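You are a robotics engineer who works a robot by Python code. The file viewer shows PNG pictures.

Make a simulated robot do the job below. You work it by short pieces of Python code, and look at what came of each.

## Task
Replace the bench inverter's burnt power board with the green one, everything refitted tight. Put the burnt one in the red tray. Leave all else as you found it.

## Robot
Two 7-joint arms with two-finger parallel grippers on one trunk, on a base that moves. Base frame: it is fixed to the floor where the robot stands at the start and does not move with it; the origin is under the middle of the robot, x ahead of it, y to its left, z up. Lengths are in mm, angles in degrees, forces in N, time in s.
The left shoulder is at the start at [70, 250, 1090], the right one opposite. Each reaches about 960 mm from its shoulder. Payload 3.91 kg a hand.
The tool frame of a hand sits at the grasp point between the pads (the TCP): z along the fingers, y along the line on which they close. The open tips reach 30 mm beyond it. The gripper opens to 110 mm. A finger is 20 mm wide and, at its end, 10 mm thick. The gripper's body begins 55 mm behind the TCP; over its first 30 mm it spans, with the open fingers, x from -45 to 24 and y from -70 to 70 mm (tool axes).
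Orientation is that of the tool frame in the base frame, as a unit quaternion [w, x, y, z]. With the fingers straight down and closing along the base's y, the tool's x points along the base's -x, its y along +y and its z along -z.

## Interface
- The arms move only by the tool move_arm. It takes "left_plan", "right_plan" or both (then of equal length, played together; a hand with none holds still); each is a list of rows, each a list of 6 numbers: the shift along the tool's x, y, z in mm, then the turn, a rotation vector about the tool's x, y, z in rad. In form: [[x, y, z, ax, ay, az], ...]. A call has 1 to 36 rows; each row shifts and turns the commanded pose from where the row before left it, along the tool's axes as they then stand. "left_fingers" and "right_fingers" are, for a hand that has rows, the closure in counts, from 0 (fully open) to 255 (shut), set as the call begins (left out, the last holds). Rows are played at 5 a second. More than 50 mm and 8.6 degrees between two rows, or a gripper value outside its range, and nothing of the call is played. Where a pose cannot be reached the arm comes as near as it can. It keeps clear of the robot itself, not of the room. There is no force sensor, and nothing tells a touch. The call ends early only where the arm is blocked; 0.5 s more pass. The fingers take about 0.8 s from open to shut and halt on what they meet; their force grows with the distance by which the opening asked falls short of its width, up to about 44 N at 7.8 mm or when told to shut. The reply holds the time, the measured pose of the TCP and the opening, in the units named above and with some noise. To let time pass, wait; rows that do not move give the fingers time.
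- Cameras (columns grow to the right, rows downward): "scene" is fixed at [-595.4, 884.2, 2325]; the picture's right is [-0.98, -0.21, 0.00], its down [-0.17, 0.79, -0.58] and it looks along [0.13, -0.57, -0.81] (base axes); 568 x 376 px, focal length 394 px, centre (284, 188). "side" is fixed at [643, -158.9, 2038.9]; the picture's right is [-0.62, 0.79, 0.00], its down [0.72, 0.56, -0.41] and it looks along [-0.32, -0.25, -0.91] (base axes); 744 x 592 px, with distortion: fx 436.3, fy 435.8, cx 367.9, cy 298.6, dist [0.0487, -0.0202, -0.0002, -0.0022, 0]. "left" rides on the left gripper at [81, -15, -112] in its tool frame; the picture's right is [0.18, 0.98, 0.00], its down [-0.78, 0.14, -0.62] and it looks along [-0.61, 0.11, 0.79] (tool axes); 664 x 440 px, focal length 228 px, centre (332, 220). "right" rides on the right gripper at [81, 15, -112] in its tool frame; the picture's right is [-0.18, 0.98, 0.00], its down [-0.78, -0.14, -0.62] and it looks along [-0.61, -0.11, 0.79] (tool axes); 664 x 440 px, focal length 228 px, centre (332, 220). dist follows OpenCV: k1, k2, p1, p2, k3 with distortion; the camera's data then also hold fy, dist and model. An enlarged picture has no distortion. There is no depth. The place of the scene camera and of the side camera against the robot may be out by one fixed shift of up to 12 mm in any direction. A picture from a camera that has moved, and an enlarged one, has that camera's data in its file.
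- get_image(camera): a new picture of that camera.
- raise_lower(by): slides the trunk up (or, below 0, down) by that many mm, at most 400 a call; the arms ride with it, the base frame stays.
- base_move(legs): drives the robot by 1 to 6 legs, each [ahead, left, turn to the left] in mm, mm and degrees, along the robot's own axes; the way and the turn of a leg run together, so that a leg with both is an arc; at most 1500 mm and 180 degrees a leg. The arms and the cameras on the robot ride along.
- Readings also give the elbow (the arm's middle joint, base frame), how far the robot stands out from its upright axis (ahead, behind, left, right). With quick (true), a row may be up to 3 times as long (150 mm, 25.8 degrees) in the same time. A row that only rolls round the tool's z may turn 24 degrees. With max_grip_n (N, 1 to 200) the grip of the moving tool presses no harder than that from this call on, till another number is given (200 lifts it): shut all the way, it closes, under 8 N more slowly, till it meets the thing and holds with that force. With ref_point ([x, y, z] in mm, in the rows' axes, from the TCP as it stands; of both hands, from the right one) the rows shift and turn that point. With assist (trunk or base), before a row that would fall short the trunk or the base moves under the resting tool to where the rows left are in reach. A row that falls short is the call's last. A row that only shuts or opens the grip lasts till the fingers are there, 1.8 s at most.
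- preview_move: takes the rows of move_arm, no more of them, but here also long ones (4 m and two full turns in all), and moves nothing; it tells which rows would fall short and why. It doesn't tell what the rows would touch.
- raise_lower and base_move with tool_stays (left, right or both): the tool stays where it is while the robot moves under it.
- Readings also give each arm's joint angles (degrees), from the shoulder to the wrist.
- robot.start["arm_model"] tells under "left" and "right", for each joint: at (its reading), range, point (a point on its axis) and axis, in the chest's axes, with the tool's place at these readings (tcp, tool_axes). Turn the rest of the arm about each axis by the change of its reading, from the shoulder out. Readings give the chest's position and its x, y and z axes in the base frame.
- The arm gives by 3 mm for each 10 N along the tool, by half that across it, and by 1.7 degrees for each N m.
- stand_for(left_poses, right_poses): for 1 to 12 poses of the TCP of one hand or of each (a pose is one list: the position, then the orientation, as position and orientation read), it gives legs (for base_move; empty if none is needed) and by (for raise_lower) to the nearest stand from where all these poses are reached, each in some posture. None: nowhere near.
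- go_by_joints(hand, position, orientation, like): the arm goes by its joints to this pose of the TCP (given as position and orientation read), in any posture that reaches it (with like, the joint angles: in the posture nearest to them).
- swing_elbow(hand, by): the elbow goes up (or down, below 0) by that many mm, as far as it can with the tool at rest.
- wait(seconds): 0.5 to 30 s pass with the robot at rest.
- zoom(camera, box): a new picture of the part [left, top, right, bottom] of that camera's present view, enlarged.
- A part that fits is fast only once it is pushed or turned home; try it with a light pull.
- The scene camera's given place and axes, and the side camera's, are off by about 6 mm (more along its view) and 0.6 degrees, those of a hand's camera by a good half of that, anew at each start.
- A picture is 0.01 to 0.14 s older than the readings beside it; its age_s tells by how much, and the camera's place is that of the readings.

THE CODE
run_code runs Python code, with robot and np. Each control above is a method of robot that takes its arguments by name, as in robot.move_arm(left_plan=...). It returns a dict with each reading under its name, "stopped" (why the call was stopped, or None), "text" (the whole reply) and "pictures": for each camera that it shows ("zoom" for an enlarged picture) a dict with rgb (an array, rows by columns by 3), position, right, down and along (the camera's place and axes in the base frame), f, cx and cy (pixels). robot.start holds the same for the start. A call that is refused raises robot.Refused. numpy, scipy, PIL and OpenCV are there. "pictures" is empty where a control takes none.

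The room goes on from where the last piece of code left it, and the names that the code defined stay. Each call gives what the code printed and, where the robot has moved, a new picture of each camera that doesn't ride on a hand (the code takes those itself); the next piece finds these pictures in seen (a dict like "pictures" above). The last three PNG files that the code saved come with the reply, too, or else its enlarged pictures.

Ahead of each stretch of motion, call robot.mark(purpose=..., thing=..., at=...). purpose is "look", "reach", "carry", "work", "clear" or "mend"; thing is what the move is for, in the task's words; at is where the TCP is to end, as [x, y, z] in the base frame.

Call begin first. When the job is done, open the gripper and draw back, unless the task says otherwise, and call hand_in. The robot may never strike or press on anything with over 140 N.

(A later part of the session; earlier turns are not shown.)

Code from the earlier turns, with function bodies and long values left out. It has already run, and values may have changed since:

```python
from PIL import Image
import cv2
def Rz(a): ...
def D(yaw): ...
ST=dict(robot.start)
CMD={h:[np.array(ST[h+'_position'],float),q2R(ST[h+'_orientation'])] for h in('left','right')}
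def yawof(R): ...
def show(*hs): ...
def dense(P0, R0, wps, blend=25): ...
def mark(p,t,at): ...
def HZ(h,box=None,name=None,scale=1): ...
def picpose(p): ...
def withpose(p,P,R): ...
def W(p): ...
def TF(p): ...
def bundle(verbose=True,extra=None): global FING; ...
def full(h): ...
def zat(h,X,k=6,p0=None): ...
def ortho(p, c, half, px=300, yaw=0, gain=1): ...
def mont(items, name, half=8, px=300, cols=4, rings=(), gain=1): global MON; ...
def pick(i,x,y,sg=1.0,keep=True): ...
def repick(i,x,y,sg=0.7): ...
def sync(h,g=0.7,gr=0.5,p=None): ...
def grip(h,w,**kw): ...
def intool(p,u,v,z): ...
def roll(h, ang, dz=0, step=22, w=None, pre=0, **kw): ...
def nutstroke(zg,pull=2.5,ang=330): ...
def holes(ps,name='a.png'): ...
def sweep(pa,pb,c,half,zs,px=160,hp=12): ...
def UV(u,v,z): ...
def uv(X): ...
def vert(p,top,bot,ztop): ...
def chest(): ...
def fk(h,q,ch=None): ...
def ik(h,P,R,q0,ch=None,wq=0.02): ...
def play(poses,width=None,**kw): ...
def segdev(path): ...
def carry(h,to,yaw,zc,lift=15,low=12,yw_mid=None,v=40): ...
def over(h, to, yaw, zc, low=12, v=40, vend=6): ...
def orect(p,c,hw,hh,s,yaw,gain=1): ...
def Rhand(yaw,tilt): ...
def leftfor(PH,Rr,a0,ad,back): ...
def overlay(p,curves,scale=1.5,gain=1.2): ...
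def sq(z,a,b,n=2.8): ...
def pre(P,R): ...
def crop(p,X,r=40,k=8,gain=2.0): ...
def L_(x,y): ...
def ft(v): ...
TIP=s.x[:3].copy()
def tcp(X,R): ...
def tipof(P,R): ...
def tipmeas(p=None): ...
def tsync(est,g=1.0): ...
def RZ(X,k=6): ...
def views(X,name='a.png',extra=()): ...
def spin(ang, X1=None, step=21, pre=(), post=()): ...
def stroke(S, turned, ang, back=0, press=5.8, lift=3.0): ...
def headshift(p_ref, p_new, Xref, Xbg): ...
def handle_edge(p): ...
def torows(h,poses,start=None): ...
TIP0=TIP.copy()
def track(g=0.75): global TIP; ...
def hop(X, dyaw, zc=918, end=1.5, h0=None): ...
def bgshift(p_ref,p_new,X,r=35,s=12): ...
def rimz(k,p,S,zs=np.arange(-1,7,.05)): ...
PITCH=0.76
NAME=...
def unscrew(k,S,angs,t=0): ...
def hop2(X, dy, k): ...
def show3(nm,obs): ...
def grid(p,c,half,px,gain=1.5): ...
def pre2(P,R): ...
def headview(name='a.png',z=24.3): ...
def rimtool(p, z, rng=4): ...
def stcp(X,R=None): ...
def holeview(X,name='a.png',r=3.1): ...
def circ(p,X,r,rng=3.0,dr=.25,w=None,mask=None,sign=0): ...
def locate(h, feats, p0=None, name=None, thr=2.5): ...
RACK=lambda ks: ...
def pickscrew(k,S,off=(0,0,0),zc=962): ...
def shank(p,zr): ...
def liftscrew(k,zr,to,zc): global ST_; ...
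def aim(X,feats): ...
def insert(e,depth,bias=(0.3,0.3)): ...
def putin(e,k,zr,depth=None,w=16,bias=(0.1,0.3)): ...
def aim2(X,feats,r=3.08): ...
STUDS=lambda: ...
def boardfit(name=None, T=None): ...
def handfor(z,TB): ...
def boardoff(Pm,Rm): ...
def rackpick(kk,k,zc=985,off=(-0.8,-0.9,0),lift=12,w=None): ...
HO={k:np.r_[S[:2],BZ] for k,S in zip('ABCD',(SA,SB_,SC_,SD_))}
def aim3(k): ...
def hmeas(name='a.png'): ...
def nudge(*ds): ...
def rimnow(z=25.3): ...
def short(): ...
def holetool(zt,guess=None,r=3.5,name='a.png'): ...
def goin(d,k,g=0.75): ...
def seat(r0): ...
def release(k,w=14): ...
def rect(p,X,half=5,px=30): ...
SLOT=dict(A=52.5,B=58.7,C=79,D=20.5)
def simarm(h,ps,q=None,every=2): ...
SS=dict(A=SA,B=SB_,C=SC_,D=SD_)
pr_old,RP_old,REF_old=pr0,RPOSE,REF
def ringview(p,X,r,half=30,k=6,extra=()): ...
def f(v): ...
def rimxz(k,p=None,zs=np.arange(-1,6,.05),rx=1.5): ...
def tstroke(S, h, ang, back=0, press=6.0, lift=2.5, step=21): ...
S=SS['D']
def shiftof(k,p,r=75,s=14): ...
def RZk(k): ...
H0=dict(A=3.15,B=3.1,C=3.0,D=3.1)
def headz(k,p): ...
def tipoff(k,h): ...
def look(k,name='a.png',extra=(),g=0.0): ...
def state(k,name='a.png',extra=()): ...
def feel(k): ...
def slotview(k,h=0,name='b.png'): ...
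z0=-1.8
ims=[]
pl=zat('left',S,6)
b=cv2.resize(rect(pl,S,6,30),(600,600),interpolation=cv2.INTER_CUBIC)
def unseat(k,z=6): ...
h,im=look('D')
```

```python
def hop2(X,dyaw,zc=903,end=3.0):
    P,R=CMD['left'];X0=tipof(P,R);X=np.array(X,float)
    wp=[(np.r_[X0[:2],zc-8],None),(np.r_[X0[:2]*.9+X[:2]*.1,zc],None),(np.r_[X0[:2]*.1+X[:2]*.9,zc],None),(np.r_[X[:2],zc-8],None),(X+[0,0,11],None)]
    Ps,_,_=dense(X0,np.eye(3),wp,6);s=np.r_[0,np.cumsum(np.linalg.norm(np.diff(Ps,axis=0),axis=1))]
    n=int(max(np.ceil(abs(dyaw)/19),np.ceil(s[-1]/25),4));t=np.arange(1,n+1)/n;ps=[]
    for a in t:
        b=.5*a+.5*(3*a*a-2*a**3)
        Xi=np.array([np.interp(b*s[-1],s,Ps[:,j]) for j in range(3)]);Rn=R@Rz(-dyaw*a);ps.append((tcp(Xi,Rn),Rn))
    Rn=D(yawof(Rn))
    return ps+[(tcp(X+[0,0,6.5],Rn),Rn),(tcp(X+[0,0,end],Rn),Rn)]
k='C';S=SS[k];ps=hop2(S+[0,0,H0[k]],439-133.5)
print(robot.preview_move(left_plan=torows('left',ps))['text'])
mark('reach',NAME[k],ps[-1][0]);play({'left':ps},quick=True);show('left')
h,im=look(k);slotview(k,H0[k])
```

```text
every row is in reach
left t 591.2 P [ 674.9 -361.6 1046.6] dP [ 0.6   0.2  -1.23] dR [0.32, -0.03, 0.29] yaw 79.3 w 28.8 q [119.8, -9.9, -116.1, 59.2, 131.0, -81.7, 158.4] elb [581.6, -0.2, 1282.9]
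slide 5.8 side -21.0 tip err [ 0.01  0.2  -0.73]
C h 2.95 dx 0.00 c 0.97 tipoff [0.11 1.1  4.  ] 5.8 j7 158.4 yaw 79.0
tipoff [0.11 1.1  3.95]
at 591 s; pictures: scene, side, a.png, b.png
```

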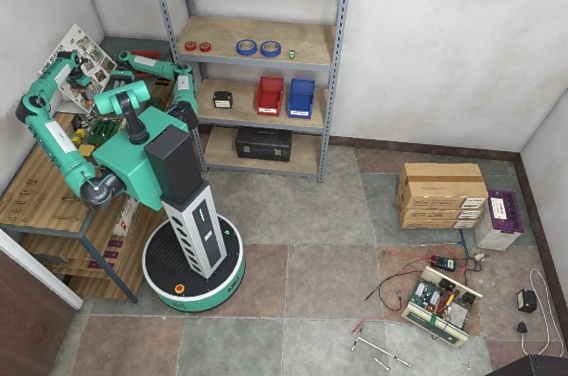

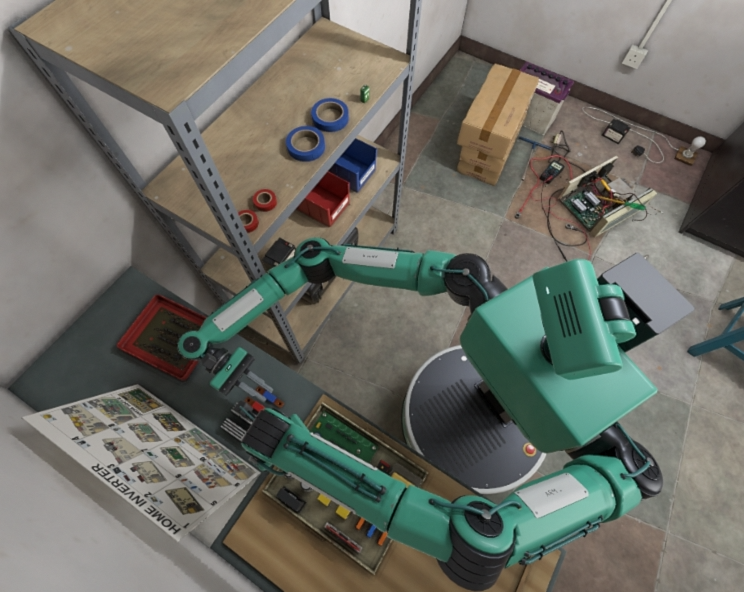

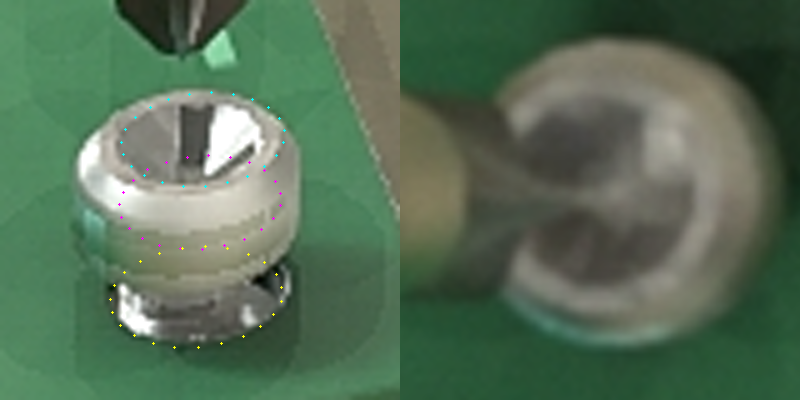

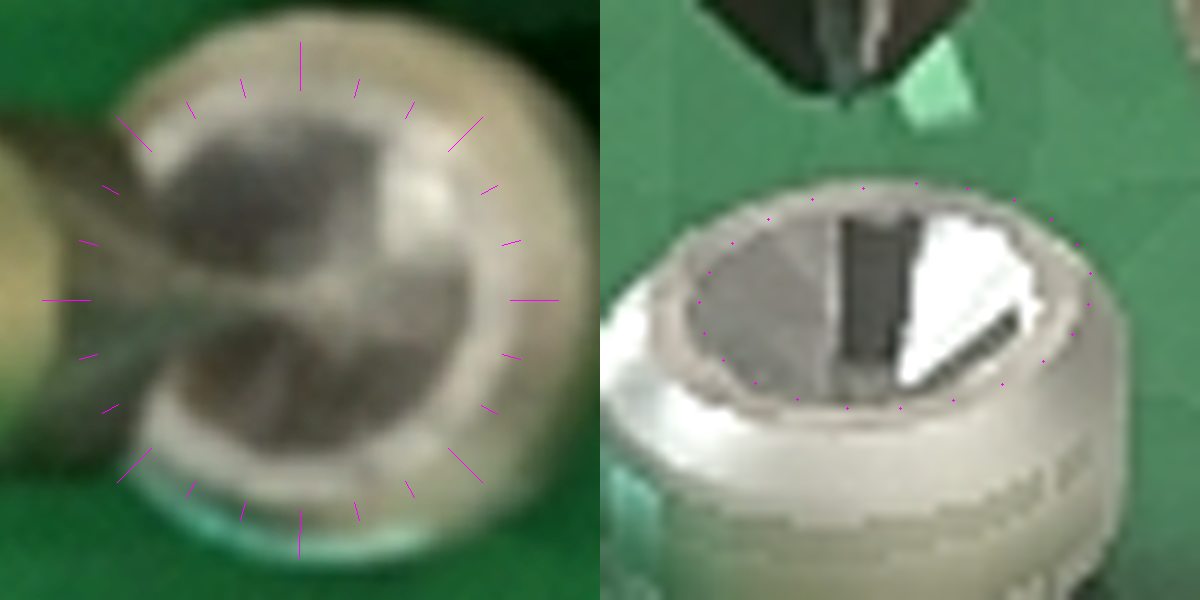

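```python
def track(g=0.75):
    global TIP
    p=HZ('left',[280,100,391,174]);he=handle_edge(p);sl=(he[0]+400)/2.85
    if sl>7.5 or sl<2: TIP=TIP0+[0,0,-sl]
    else: TIP=TIP0+[0,0,-4.4]
    m=tipmeas(p);d=m-tipof(*CMD['left']);tsync(m,g)
    print('slide %.1f'%sl,'side %.1f'%he[1],'tip err',d)
TIP=TIP0+[0,0,-4.4]
def rundown(k,first,n=4,slack=7):
    S=SS[k];mark('work',NAME[k],tcp(S-[0,0,3],CMD['left'][1]));ims=[];tot=first
    he=tstroke(S,H0[k],first,press=6.0);h,im=look(k,g=0.3);ims.append(im)
    if abs(h-he)>.35: Image.fromarray(np.vstack(ims)).save('a.png');return tot,h
    for i in range(n):
        he=tstroke(S,he,270+slack,back=270+slack,press=6.0 if i<3 else 8.0)+slack/360*PITCH;tot+=270
        h,im=look(k,g=0.3);ims.append(im)
        if abs(h-he)>.4: print('height off',he);break
    Image.fromarray(np.hstack([np.vstack([m[:,:400],m[:,400:]]) for m in ims])).resize((300*len(ims),600),Image.LANCZOS).save('a.png');return tot,h
tsync(S+[0.0,0.4,H0[k]+3.0],0.8)
tot,h=rundown('C',325);print(tot,h)
```

```text
slide 5.7 side -22.0 tip err [ 0.81 -0.39 -0.39]
C h 2.20 dx -0.15 c 0.94 tipoff [0.71 0.61 2.22] 6.2 j7 -159.1 yaw 114.0
slide 9.8 side -23.4 tip err [ 0.34 -0.91 -0.42]
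C h 1.90 dx -0.15 c 0.94 tipoff [-0.31 -0.56  7.29] 6.8 j7 -159.5 yaw 114.0
slide 9.7 side -23.6 tip err [-1.13  0.85  0.97]
C h 1.10 dx 0.00 c 0.93 tipoff [-1.08  0.6   3.5 ] 7.4 j7 -158.9 yaw 114.0
slide 9.7 side -23.2 tip err [ 0.61 -0.8   1.27]
C h 0.45 dx 0.00 c 0.90 tipoff [ 0.21 -0.6   3.9 ] 5.1 j7 -159.0 yaw 114.0
slide 9.6 side -23.0 tip err [ 0.28 -1.16  0.44]
C h -0.15 dx 0.00 c 0.89 tipoff [ 0.13 -0.56  2.94] 5.4 j7 -158.9 yaw 114.0
1405 -0.1500000000000048
at 622 s; pictures: scene, side, a.png
```

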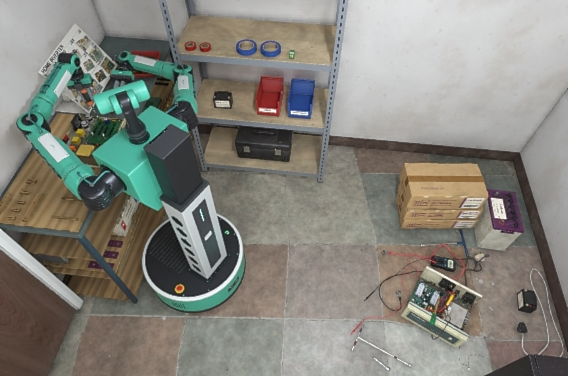

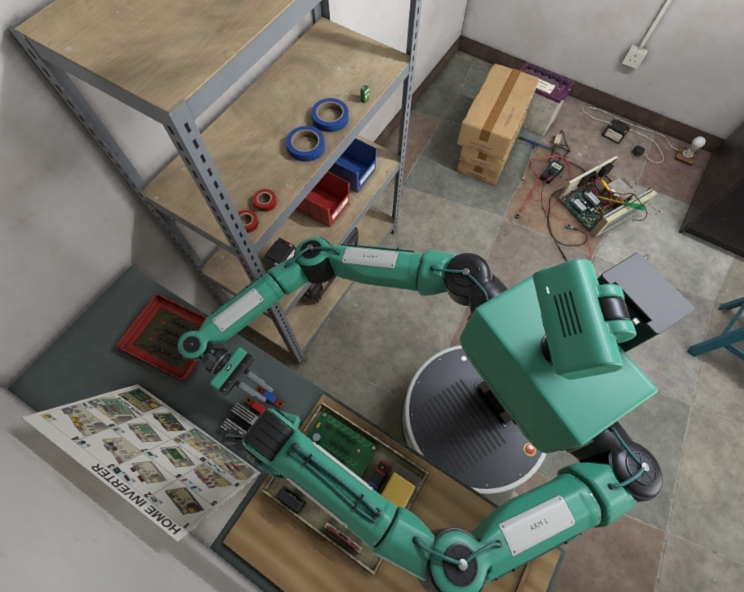

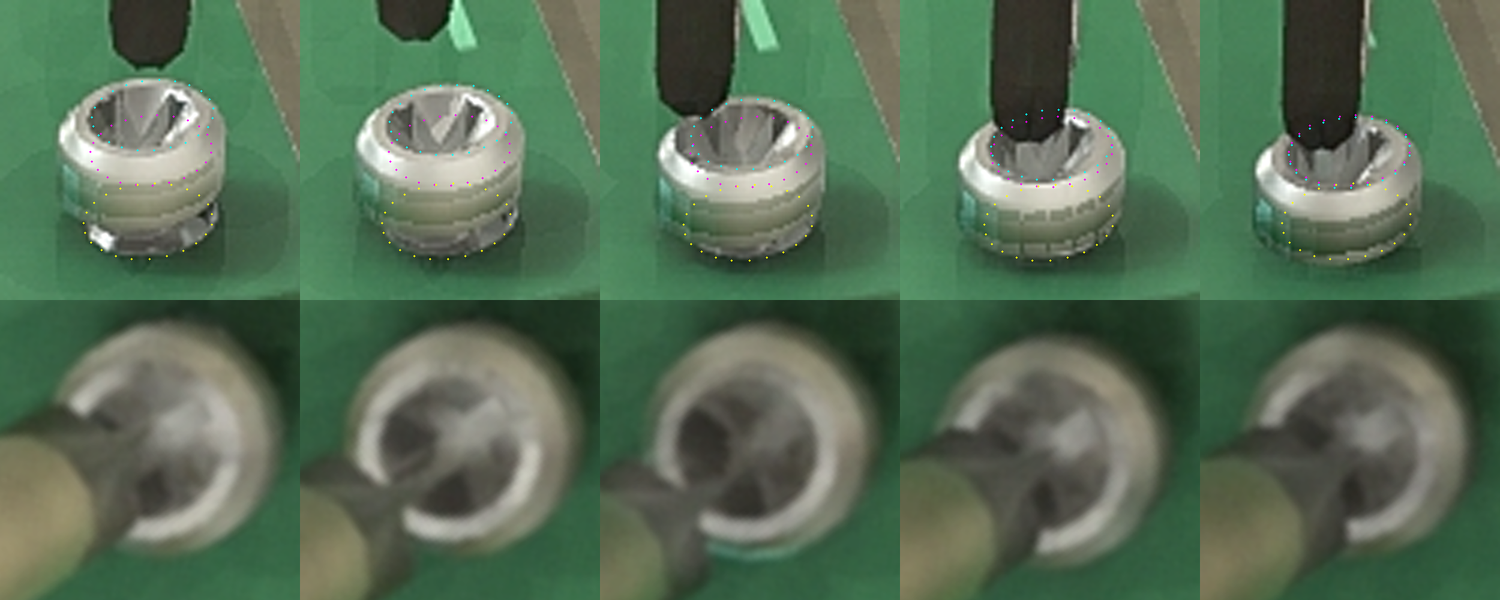

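```python
SL=8.6
def track(g=0.75):
    global TIP,SL
    p=HZ('left',[280,100,391,174]);he=handle_edge(p);sl=(he[0]+400)/2.85
    if abs(sl-SL)>2.6: SL=sl-0.5
    TIP=TIP0+[0,0,-SL]
    m=tipmeas(p);d=m-tipof(*CMD['left']);tsync(m,g)
    print('slide %.1f'%sl,'side %.1f'%he[1],'tip err',d)
def finish(k,first=65,back=187,press=11.3,goal=1.25):
    S=SS[k];tstroke(S,0,first,back=back,press=press,lift=0,step=14);z,e,im=feel(k);ims=[im];zs=[z]
    for i in range(8):
        if e>goal or ST['left_joint angles'][6]<-150: break
        a=float(np.clip((goal+.15-e)/.022,10,40))
        play({'left':spin(-a,step=10)});z,e,im=feel(k);ims.append(im);zs.append(z)
        if z>min(zs)+1.1: print('rode up');break
    Image.fromarray(np.hstack(ims)).save('a.png');track(0);return e
track(0);e=finish('C')
```

```text
slide 9.6 side -23.0 tip err [ 0.25 -0.99  0.31]
yaw -124.0 tip-S [ 2.23  0.41 -0.47] cmdz -11.3 dR [ 0.13 -0.18  0.7 ] j7 -38.1
yaw -155.7 tip-S [ 0.23 -0.49 -2.01] cmdz -11.3 dR [ 0.23 -0.45  0.4 ] j7 -69.6
yaw 164.3 tip-S [ 1.6  -1.72 -0.41] cmdz -11.3 dR [ 0.07 -0.59  0.53] j7 -108.9
rode up
slide 9.7 side -22.4 tip err [ 2.47 -0.52  9.91]
at 628 s; pictures: scene, side, a.png
```

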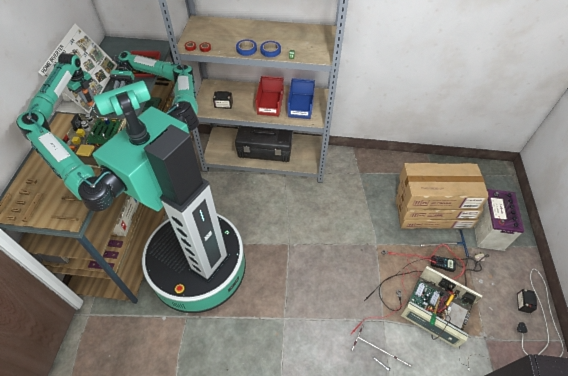

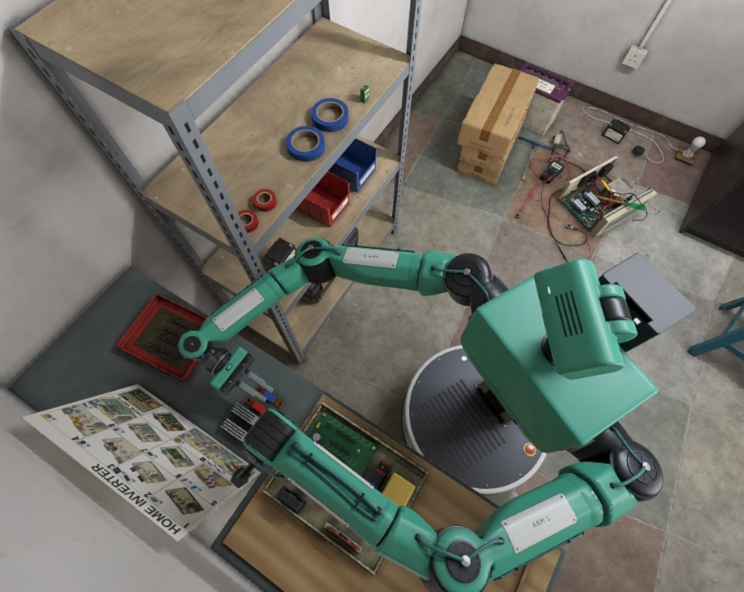

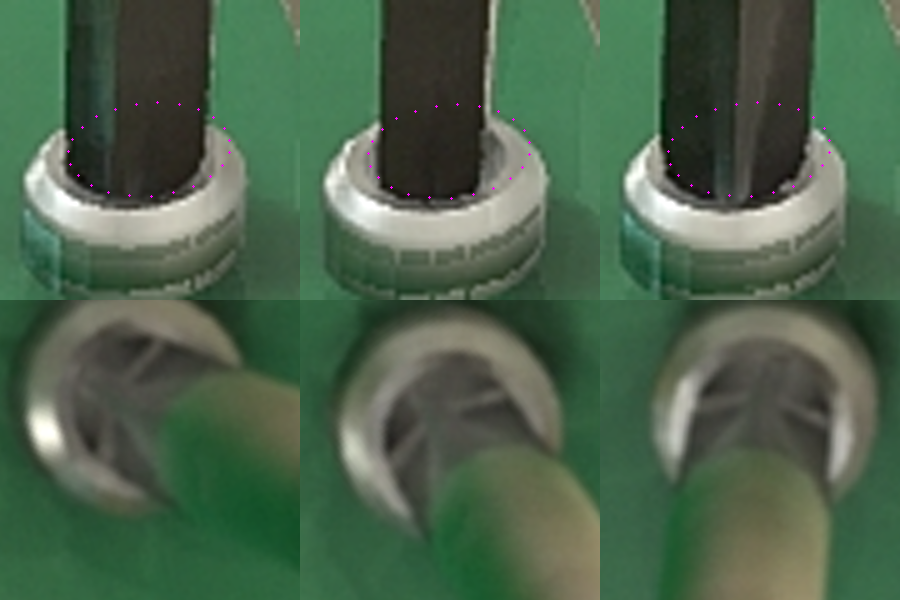

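```python
def pulls(k,goal=1.25,amax=40,jmin=-163):
    ims=[];e=0.55
    for i in range(8):
        room=ST['left_joint angles'][6]-jmin
        if e>goal or room<6: break
        a=float(min(np.clip((goal+.15-e)/.022,10,amax),room))
        play({'left':spin(-a,step=10)});z,e,im=feel(k);ims.append(im)
    Image.fromarray(np.hstack(ims)).save('a.png');track(0);return e
e=pulls('C',amax=28)
```

```text
yaw 136.3 tip-S [ 1.19 -1.45 -1.22] cmdz -11.3 dR [-0.09 -0.56  0.81] j7 -136.3
yaw 109.7 tip-S [ 1.03 -1.62 -1.53] cmdz -11.3 dR [-0.33 -0.48  1.04] j7 -162.4
slide 9.5 side -22.6 tip err [ 1.31 -1.45  9.55]
at 630 s; pictures: scene, side, a.png
```

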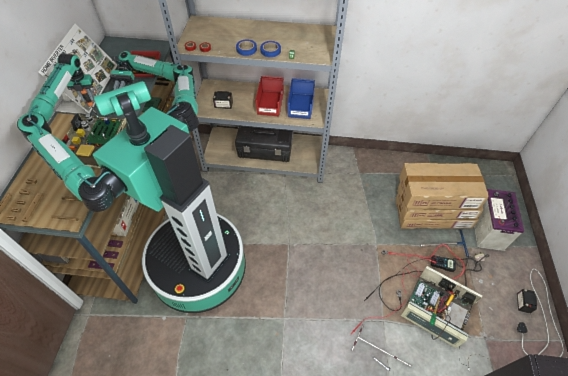

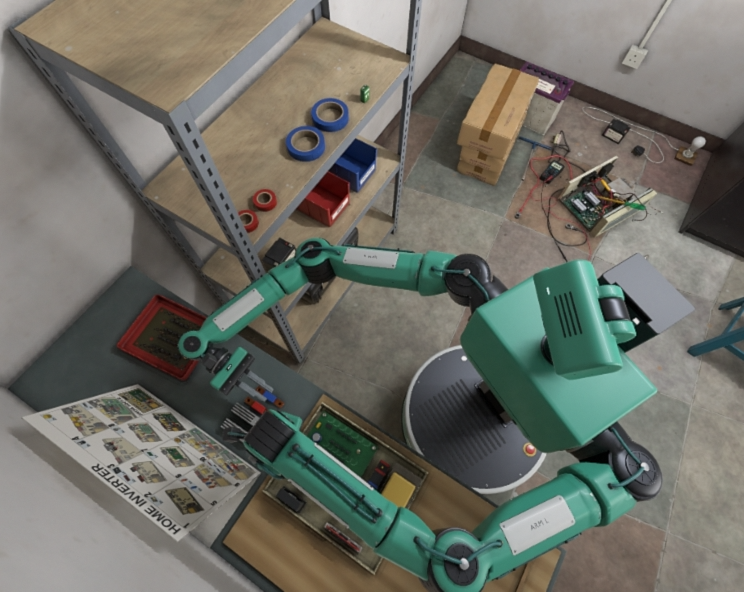

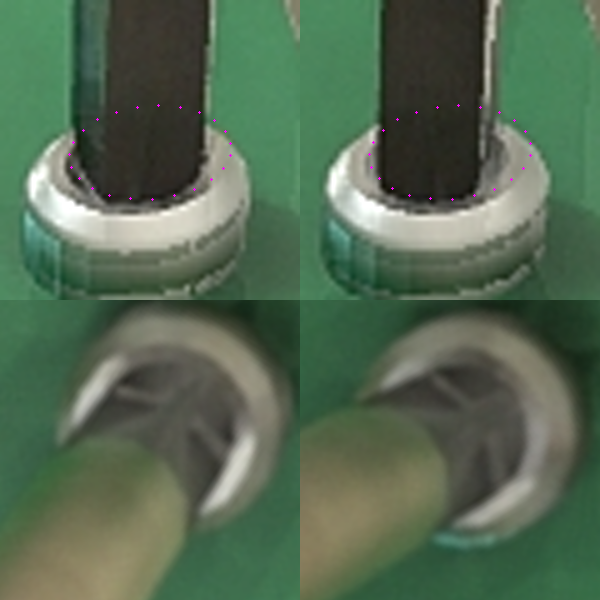

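```python
def reseat(k,back,ang,press=11.3):
    S=SS[k];R=CMD['left'][1]@Rz(-3);ps=[(tcp(S+[0,0,z],R),R) for z in(-5,1.5)];c=list(CMD['left']);CMD['left']=list(ps[-1])
    ps+=spin(back-3,S+[0,0,2.5],step=23);CMD['left']=list(ps[-1])
    ps+=spin(-ang,S-[0,0,press],step=10,pre=[S+[0,0,-2],S+[0,0,-7],S-[0,0,press]]);CMD['left']=c
    play({'left':ps})
reseat('C',101,11+18);z,e,im=feel('C');Image.fromarray(im).save('b.png')
if e<1.2: e=pulls('C',amax=18)
```

```text
yaw -178.3 tip-S [ 1.22 -0.57  0.  ] cmdz -11.3 dR [ 0.16 -0.4   1.36] j7 -90.9
at 633 s; pictures: scene, side, b.png
```

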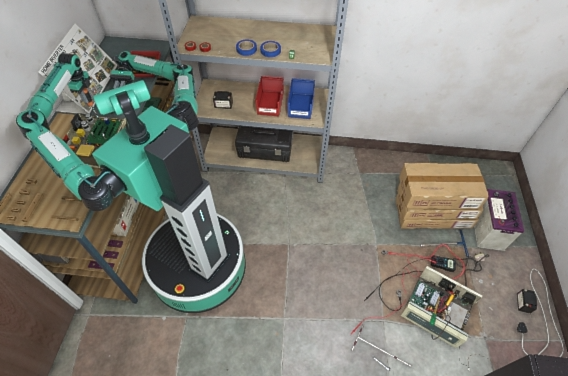

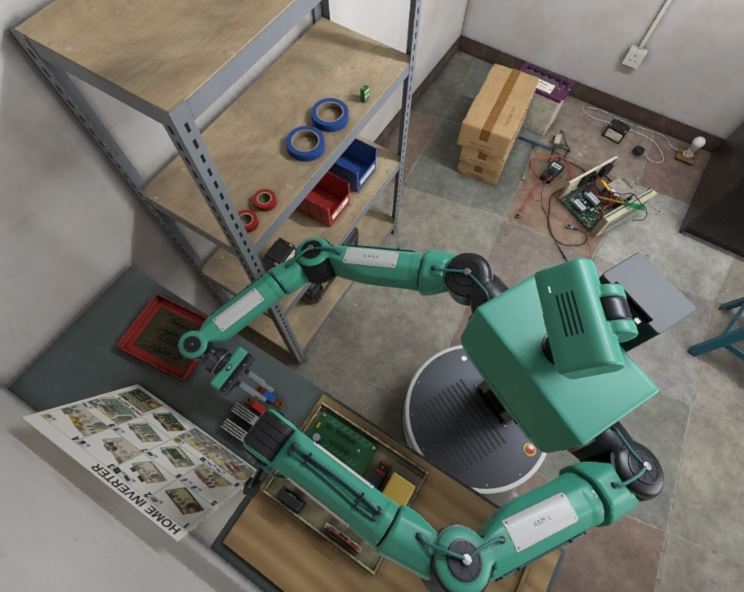

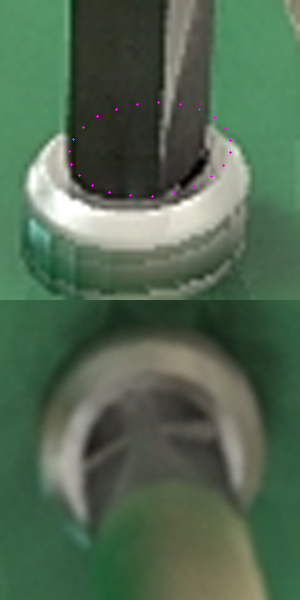

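```python
def nextscrew(k0,k,yaw):
    global S
    S0=SS[k0];R=CMD['left'][1]@Rz(-3);ps=[(tcp(S0+[0,0,z],R),R) for z in(-6,0,6,8)];c=list(CMD['left']);CMD['left']=list(ps[-1])
    S=SS[k];d=(yaw-yawof(R))%360;ps+=hop2(S+[0,0,H0[k]],d);CMD['left']=c
    mark('reach',NAME[k],ps[-1][0]);play({'left':ps},quick=True);show('left')
    h,im=look(k);slotview(k,H0[k])
nextscrew('C','A',52.5)
p=RZk('C');Image.fromarray(ringview(p,SS['C'],3.25,40,6,[(HO['C'],3.5,(255,255,0))])).save('c.png')
```

```text
left t 637.4 P [ 563.5 -373.8 1042.6] dP [ 0.52 -0.13 -0.96] dR [0.26, 0.25, 0.12] yaw 52.6 w 28.7 q [125.6, -12.6, -113.6, 72.2, 134.2, -75.8, 144.1] elb [559.5, -9.4, 1313.9]
slide 10.0 side -22.8 tip err [-0.28  0.14 -0.87]
A h 3.05 dx 0.00 c 0.95 tipoff [-0.58 -0.01  2.23] 7.0 j7 144.1 yaw 52.5
tipoff [-0.53 -0.01  2.13]
at 637 s; pictures: scene, side, a.png, b.png, c.png
```

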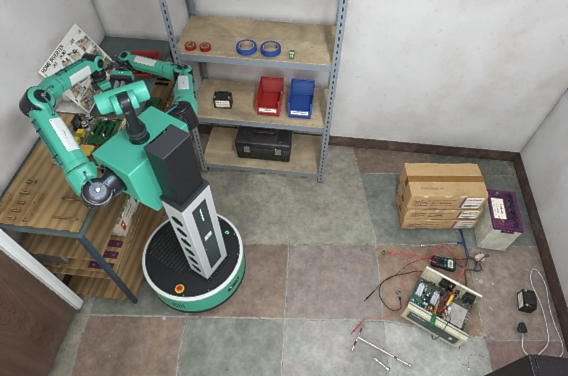

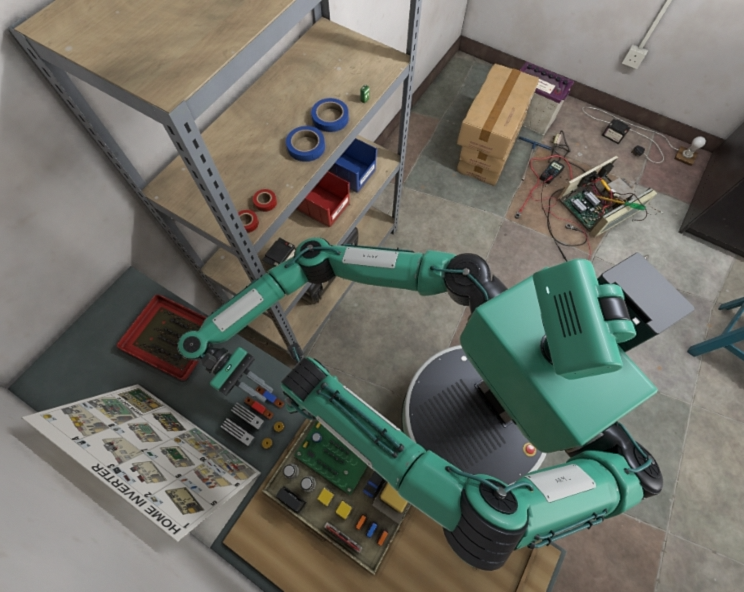

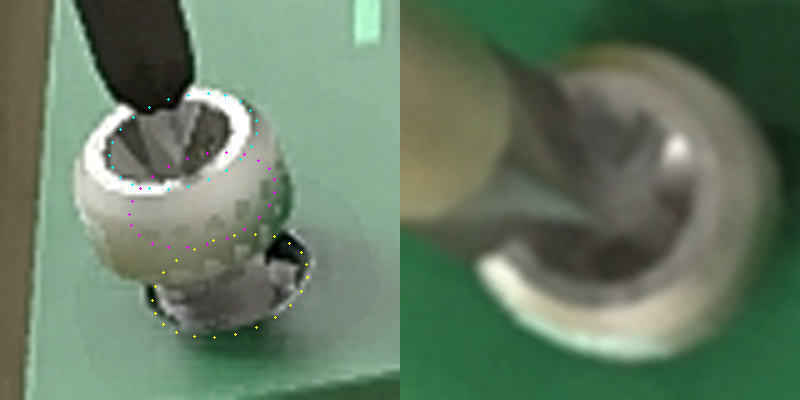

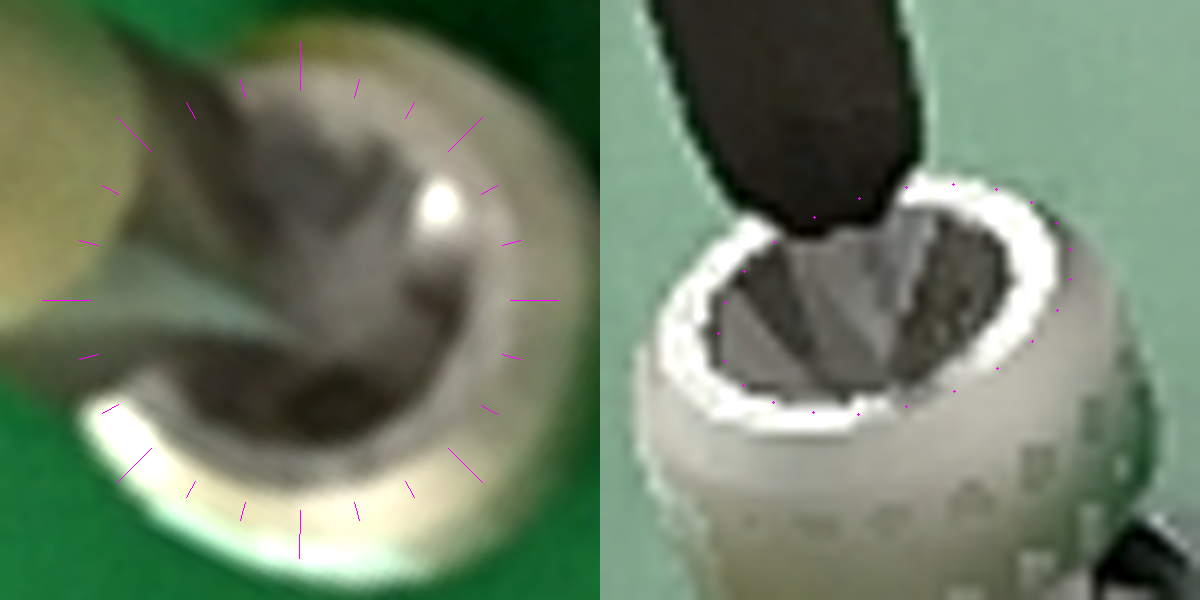

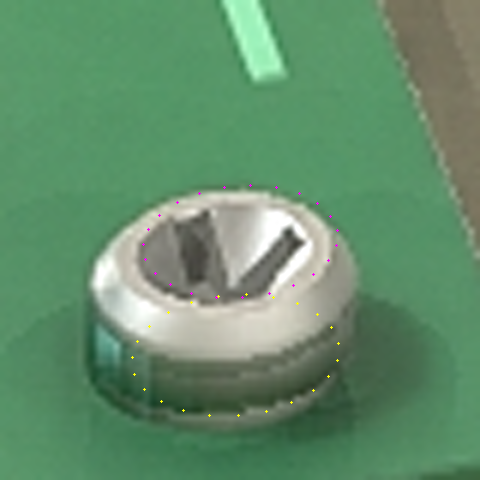

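```python
tsync(S+[-0.55,0,H0['A']+2.2],0.6)
tot,h=rundown('A',315);print(tot,h)
```

```text
slide 9.5 side -23.4 tip err [ 0.26 -0.81  0.08]
A h 2.35 dx 0.00 c 0.94 tipoff [ 0.41 -0.36  2.71] 6.7 j7 -159.2 yaw 97.5
slide 13.0 side -23.6 tip err [ 0.81 -0.96  0.69]
A h 2.10 dx 0.00 c 0.96 tipoff [ 0.81 -0.71  6.87] 8.3 j7 -159.2 yaw 97.5
slide 12.7 side -23.6 tip err [ 0.35 -0.37  0.25]
A h 1.05 dx 0.00 c 0.90 tipoff [ 0.2  -0.42  3.03] 7.9 j7 -159.1 yaw 97.5
slide 12.6 side -23.5 tip err [ 0.88 -1.08  0.06]
A h 0.55 dx 0.00 c 0.89 tipoff [ 0.18 -0.43  2.77] 8.0 j7 -159.2 yaw 97.5
slide 12.6 side -24.7 tip err [0.7  0.09 0.3 ]
A h -0.05 dx -0.15 c 0.92 tipoff [ 0.15 -0.11  3.04] 7.3 j7 -159.0 yaw 97.5
1395 -0.05000000000000471
at 668 s; pictures: scene, side, a.png
```

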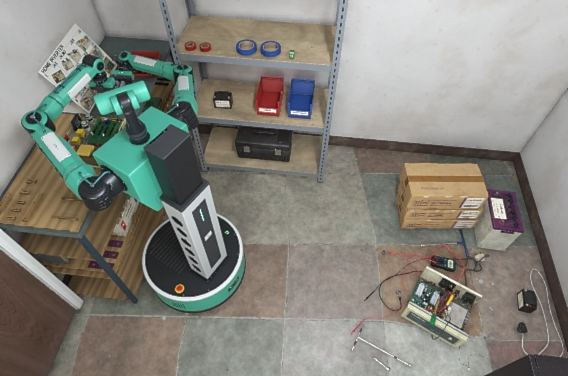

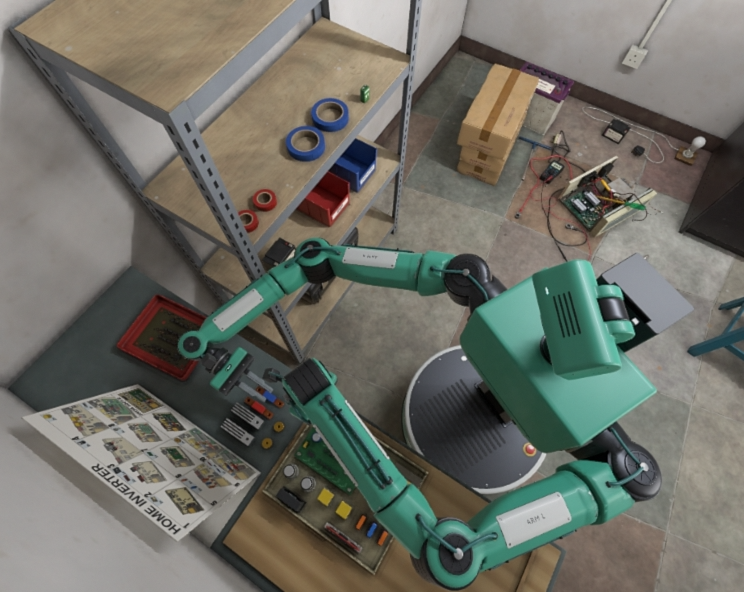

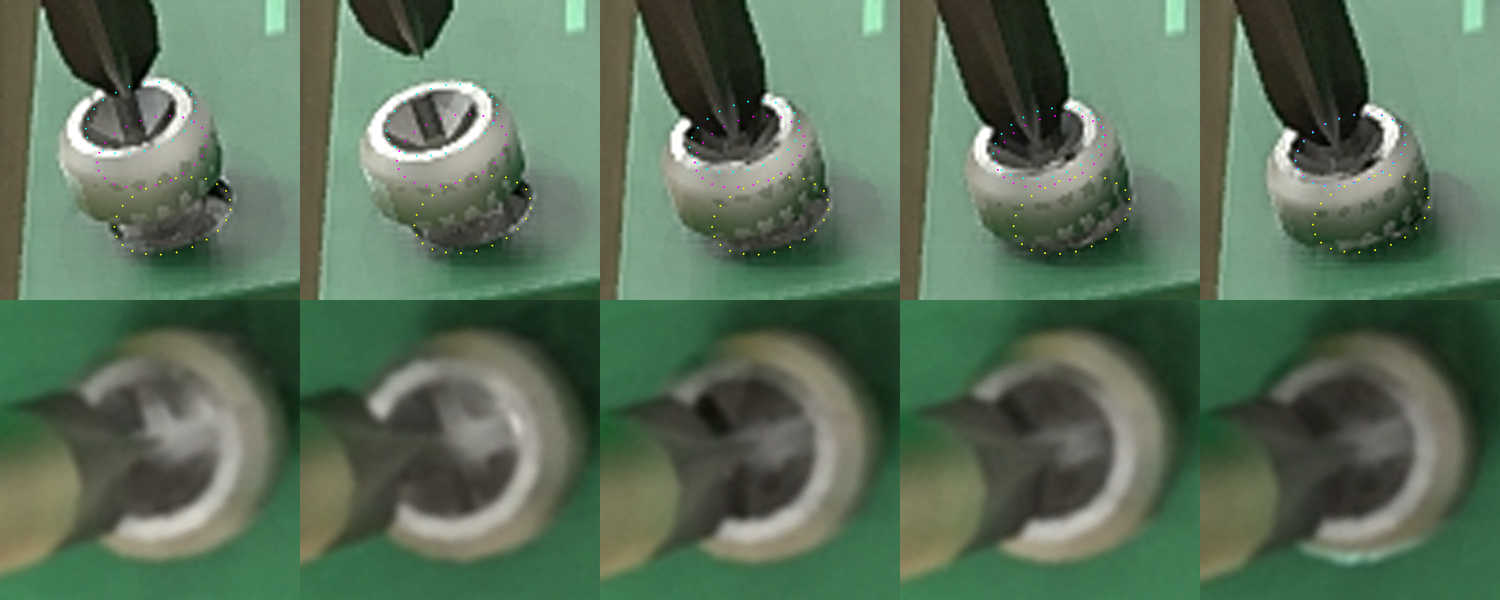

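```python
SL=11.4;track(0)
tstroke(S,0,107,back=277,press=11.3,lift=0,step=16);z,e,im=feel('A');Image.fromarray(im).save('b.png')
def pulls(k,e,goal=1.25,amax=40,jmin=-163):
    ims=[]
    for i in range(8):
        room=ST['left_joint angles'][6]-jmin
        if e>goal or room<6: break
        a=float(min(np.clip((goal+.15-e)/.02,10,amax),room))
        play({'left':spin(-a,step=10)});z,e,im=feel(k);ims.append(im)
    if ims: Image.fromarray(np.hstack(ims)).save('a.png')
    track(0);return e
e=pulls('A',e,amax=45)
```

```text
slide 12.6 side -24.6 tip err [0.66 0.13 0.21]
yaw -92.5 tip-S [-0.37 -0.09 -1.24] cmdz -11.3 dR [-0.01  0.18  1.  ] j7 8.0
yaw -112.7 tip-S [ 0.58  0.53 -0.21] cmdz -11.3 dR [ 0.52 -0.24  1.  ] j7 -11.8
yaw -132.7 tip-S [ 0.72 -1.31 -1.77] cmdz -11.3 dR [ 0.49 -0.24  0.79] j7 -31.2
yaw -163.2 tip-S [ 2.09 -0.7   0.73] cmdz -11.3 dR [ 0.28 -0.38  1.09] j7 -60.8
yaw -178.8 tip-S [ 0.74 -1.19 -1.15] cmdz -11.3 dR [ 0.33 -0.32  1.09] j7 -76.1
yaw 165.8 tip-S [ 1.52 -1.39 -1.62] cmdz -11.3 dR [-0.06 -0.35  1.15] j7 -91.1
yaw 153.5 tip-S [ 2.29 -0.97 -1.11] cmdz -11.3 dR [ 0.05 -0.53  0.83] j7 -103.4
yaw 124.7 tip-S [ 0.21 -1.99 -0.39] cmdz -11.3 dR [-0.13 -0.65  0.9 ] j7 -131.8
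yaw 99.7 tip-S [ 0.4  -2.04 -0.95] cmdz -11.3 dR [-0.3  -0.27  1.28] j7 -156.3
slide 12.6 side -24.4 tip err [ 1.19 -2.23 10.42]
at 680 s; pictures: scene, side, b.png
```

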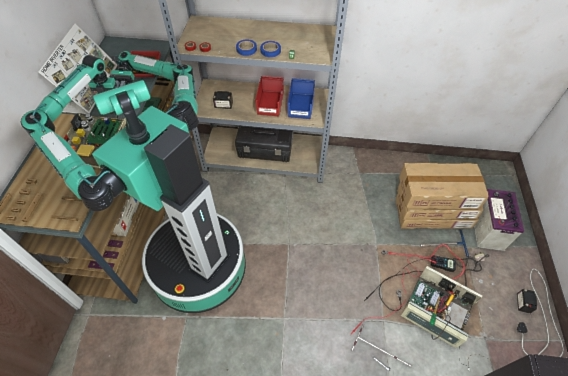

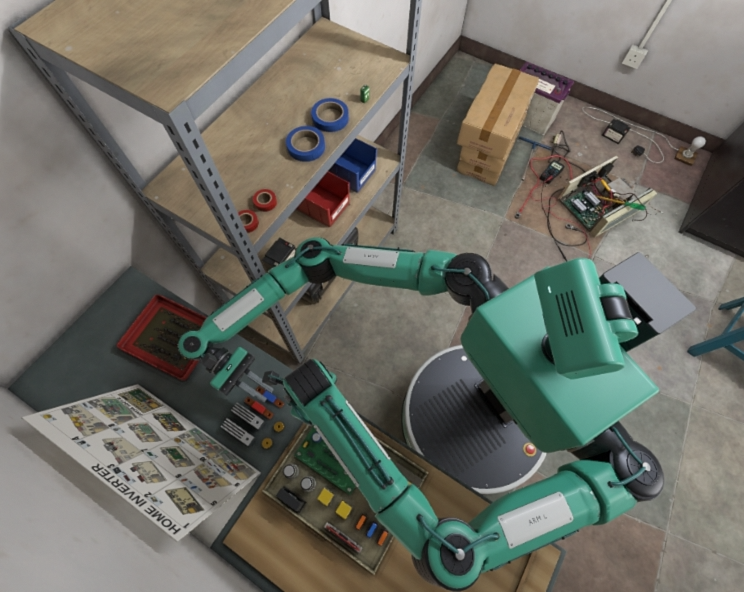

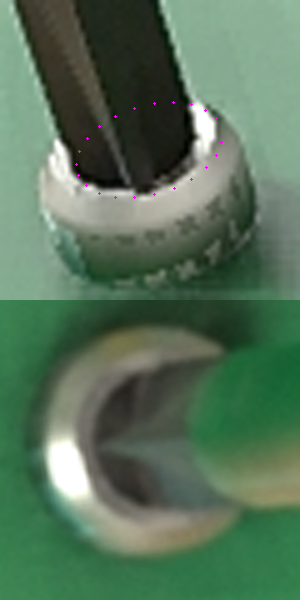

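```python
im=Image.open('a.png');print(im.size);a=np.array(im)
Image.fromarray(np.vstack([a[:,:1200],a[:,1200:]])).save('c.png')
HZ('left',[230,80,452,228],'b.png',1.3);
```

```text
(2400, 600)
at 680 s; pictures: c.png, b.png
```

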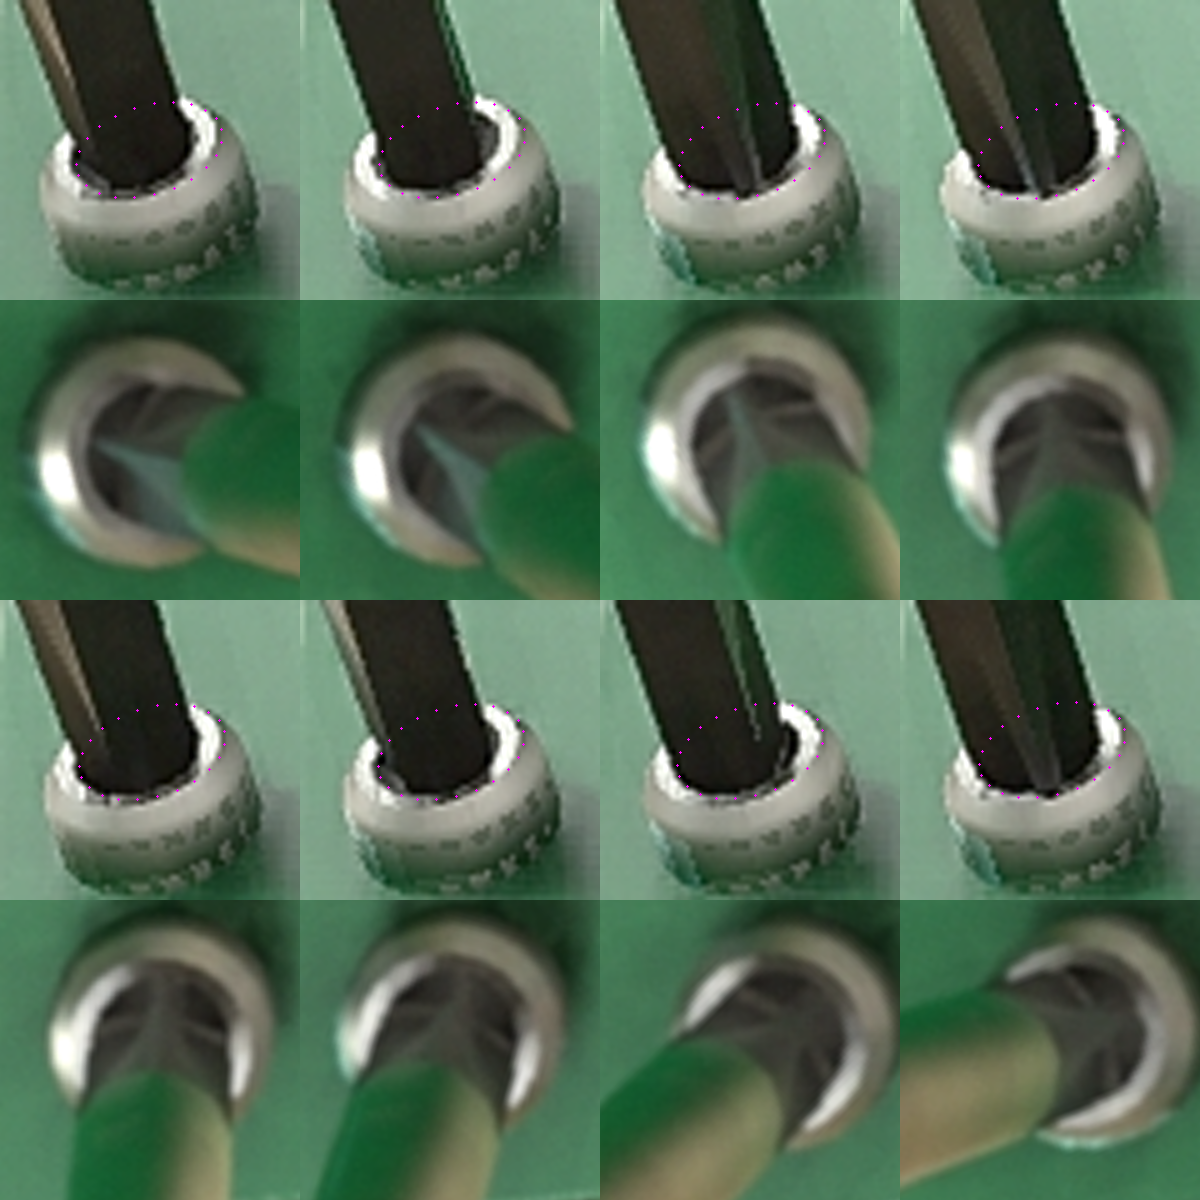

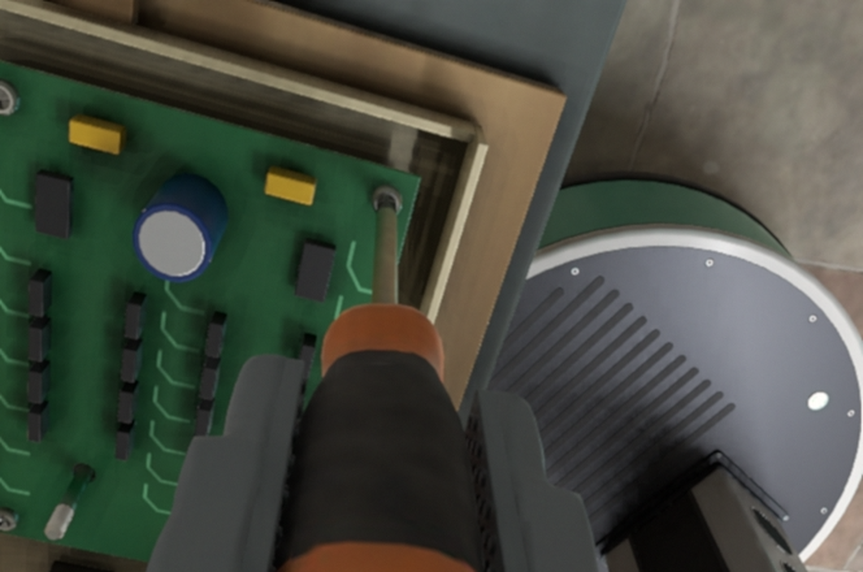

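```python
reseat('A',191,11+20);z,e,im=feel('A');ims=[im]
for i in range(3):
    if e>1.6: break
    play({'left':spin(-20,step=10)});z,e,im=feel('A');ims.append(im)
Image.fromarray(np.hstack(ims)).save('a.png');track(0)
```

```text
yaw -100.3 tip-S [ 0.35  0.56 -0.37] cmdz -11.3 dR [0.11 0.3  1.79] j7 0.8
slide 12.1 side -21.6 tip err [ 0.11  0.94 10.41]
at 684 s; pictures: scene, side, a.png
```

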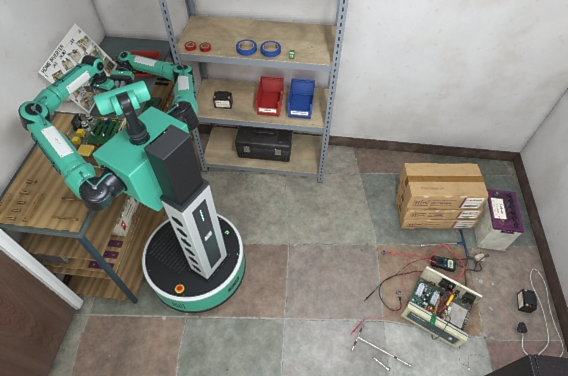

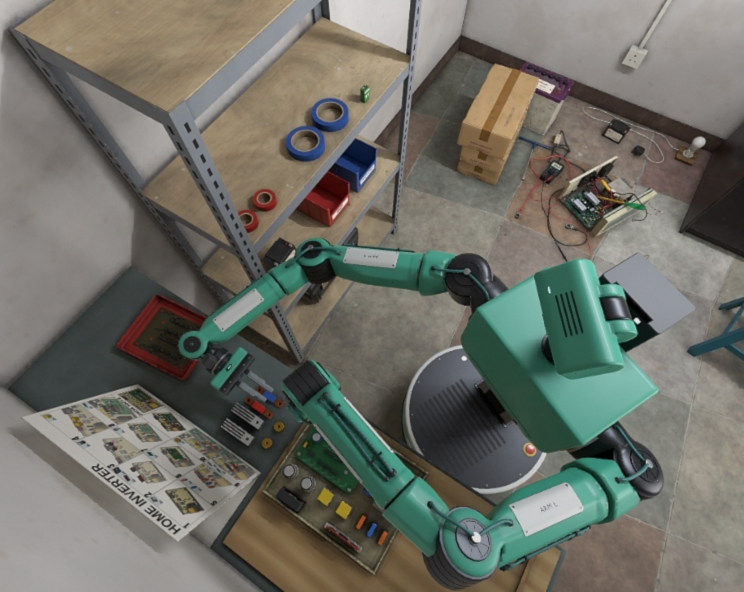

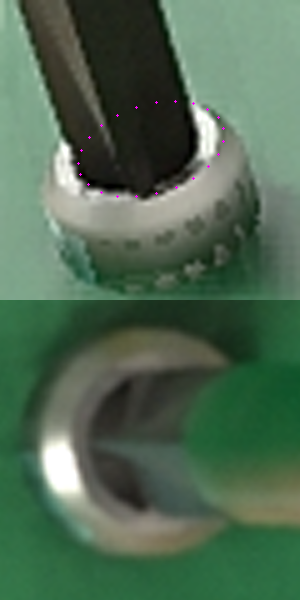

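```python
play({'left':spin(-10,step=5)});z,e,im=feel('A')
nextscrew('A','B',SLOT['B'])
p=RZk('A');Image.fromarray(np.hstack([ringview(p,SS['A'],3.25,40,6,[(HO['A'],3.5,(255,255,0))]),ringview(REF_old['A'],SS['A'],3.25,40,6,[(HO['A'],3.5,(255,255,0))])])).save('c.png')
```

```text
yaw -110.3 tip-S [-0.33  0.34 -1.43] cmdz -11.3 dR [0.19 0.17 1.54] j7 -8.9
left t 688.3 P [ 545.3 -222.8 1039.3] dP [-1.2  -0.54 -1.21] dR [0.04, 0.16, 0.63] yaw 59.3 w 28.7 q [138.3, 4.2, -120.1, 103.8, 137.4, -62.8, 153.4] elb [553.1, 117.3, 1386.1]
slide 12.5 side -22.7 tip err [-1.88 -1.31  0.03]
B h 3.10 dx 0.00 c 0.97 tipoff [-1.03  0.14  3.03] 5.9 j7 153.4 yaw 58.7
tipoff [-1.03  0.14  3.03]
at 688 s; pictures: scene, side, a.png, b.png, c.png
```

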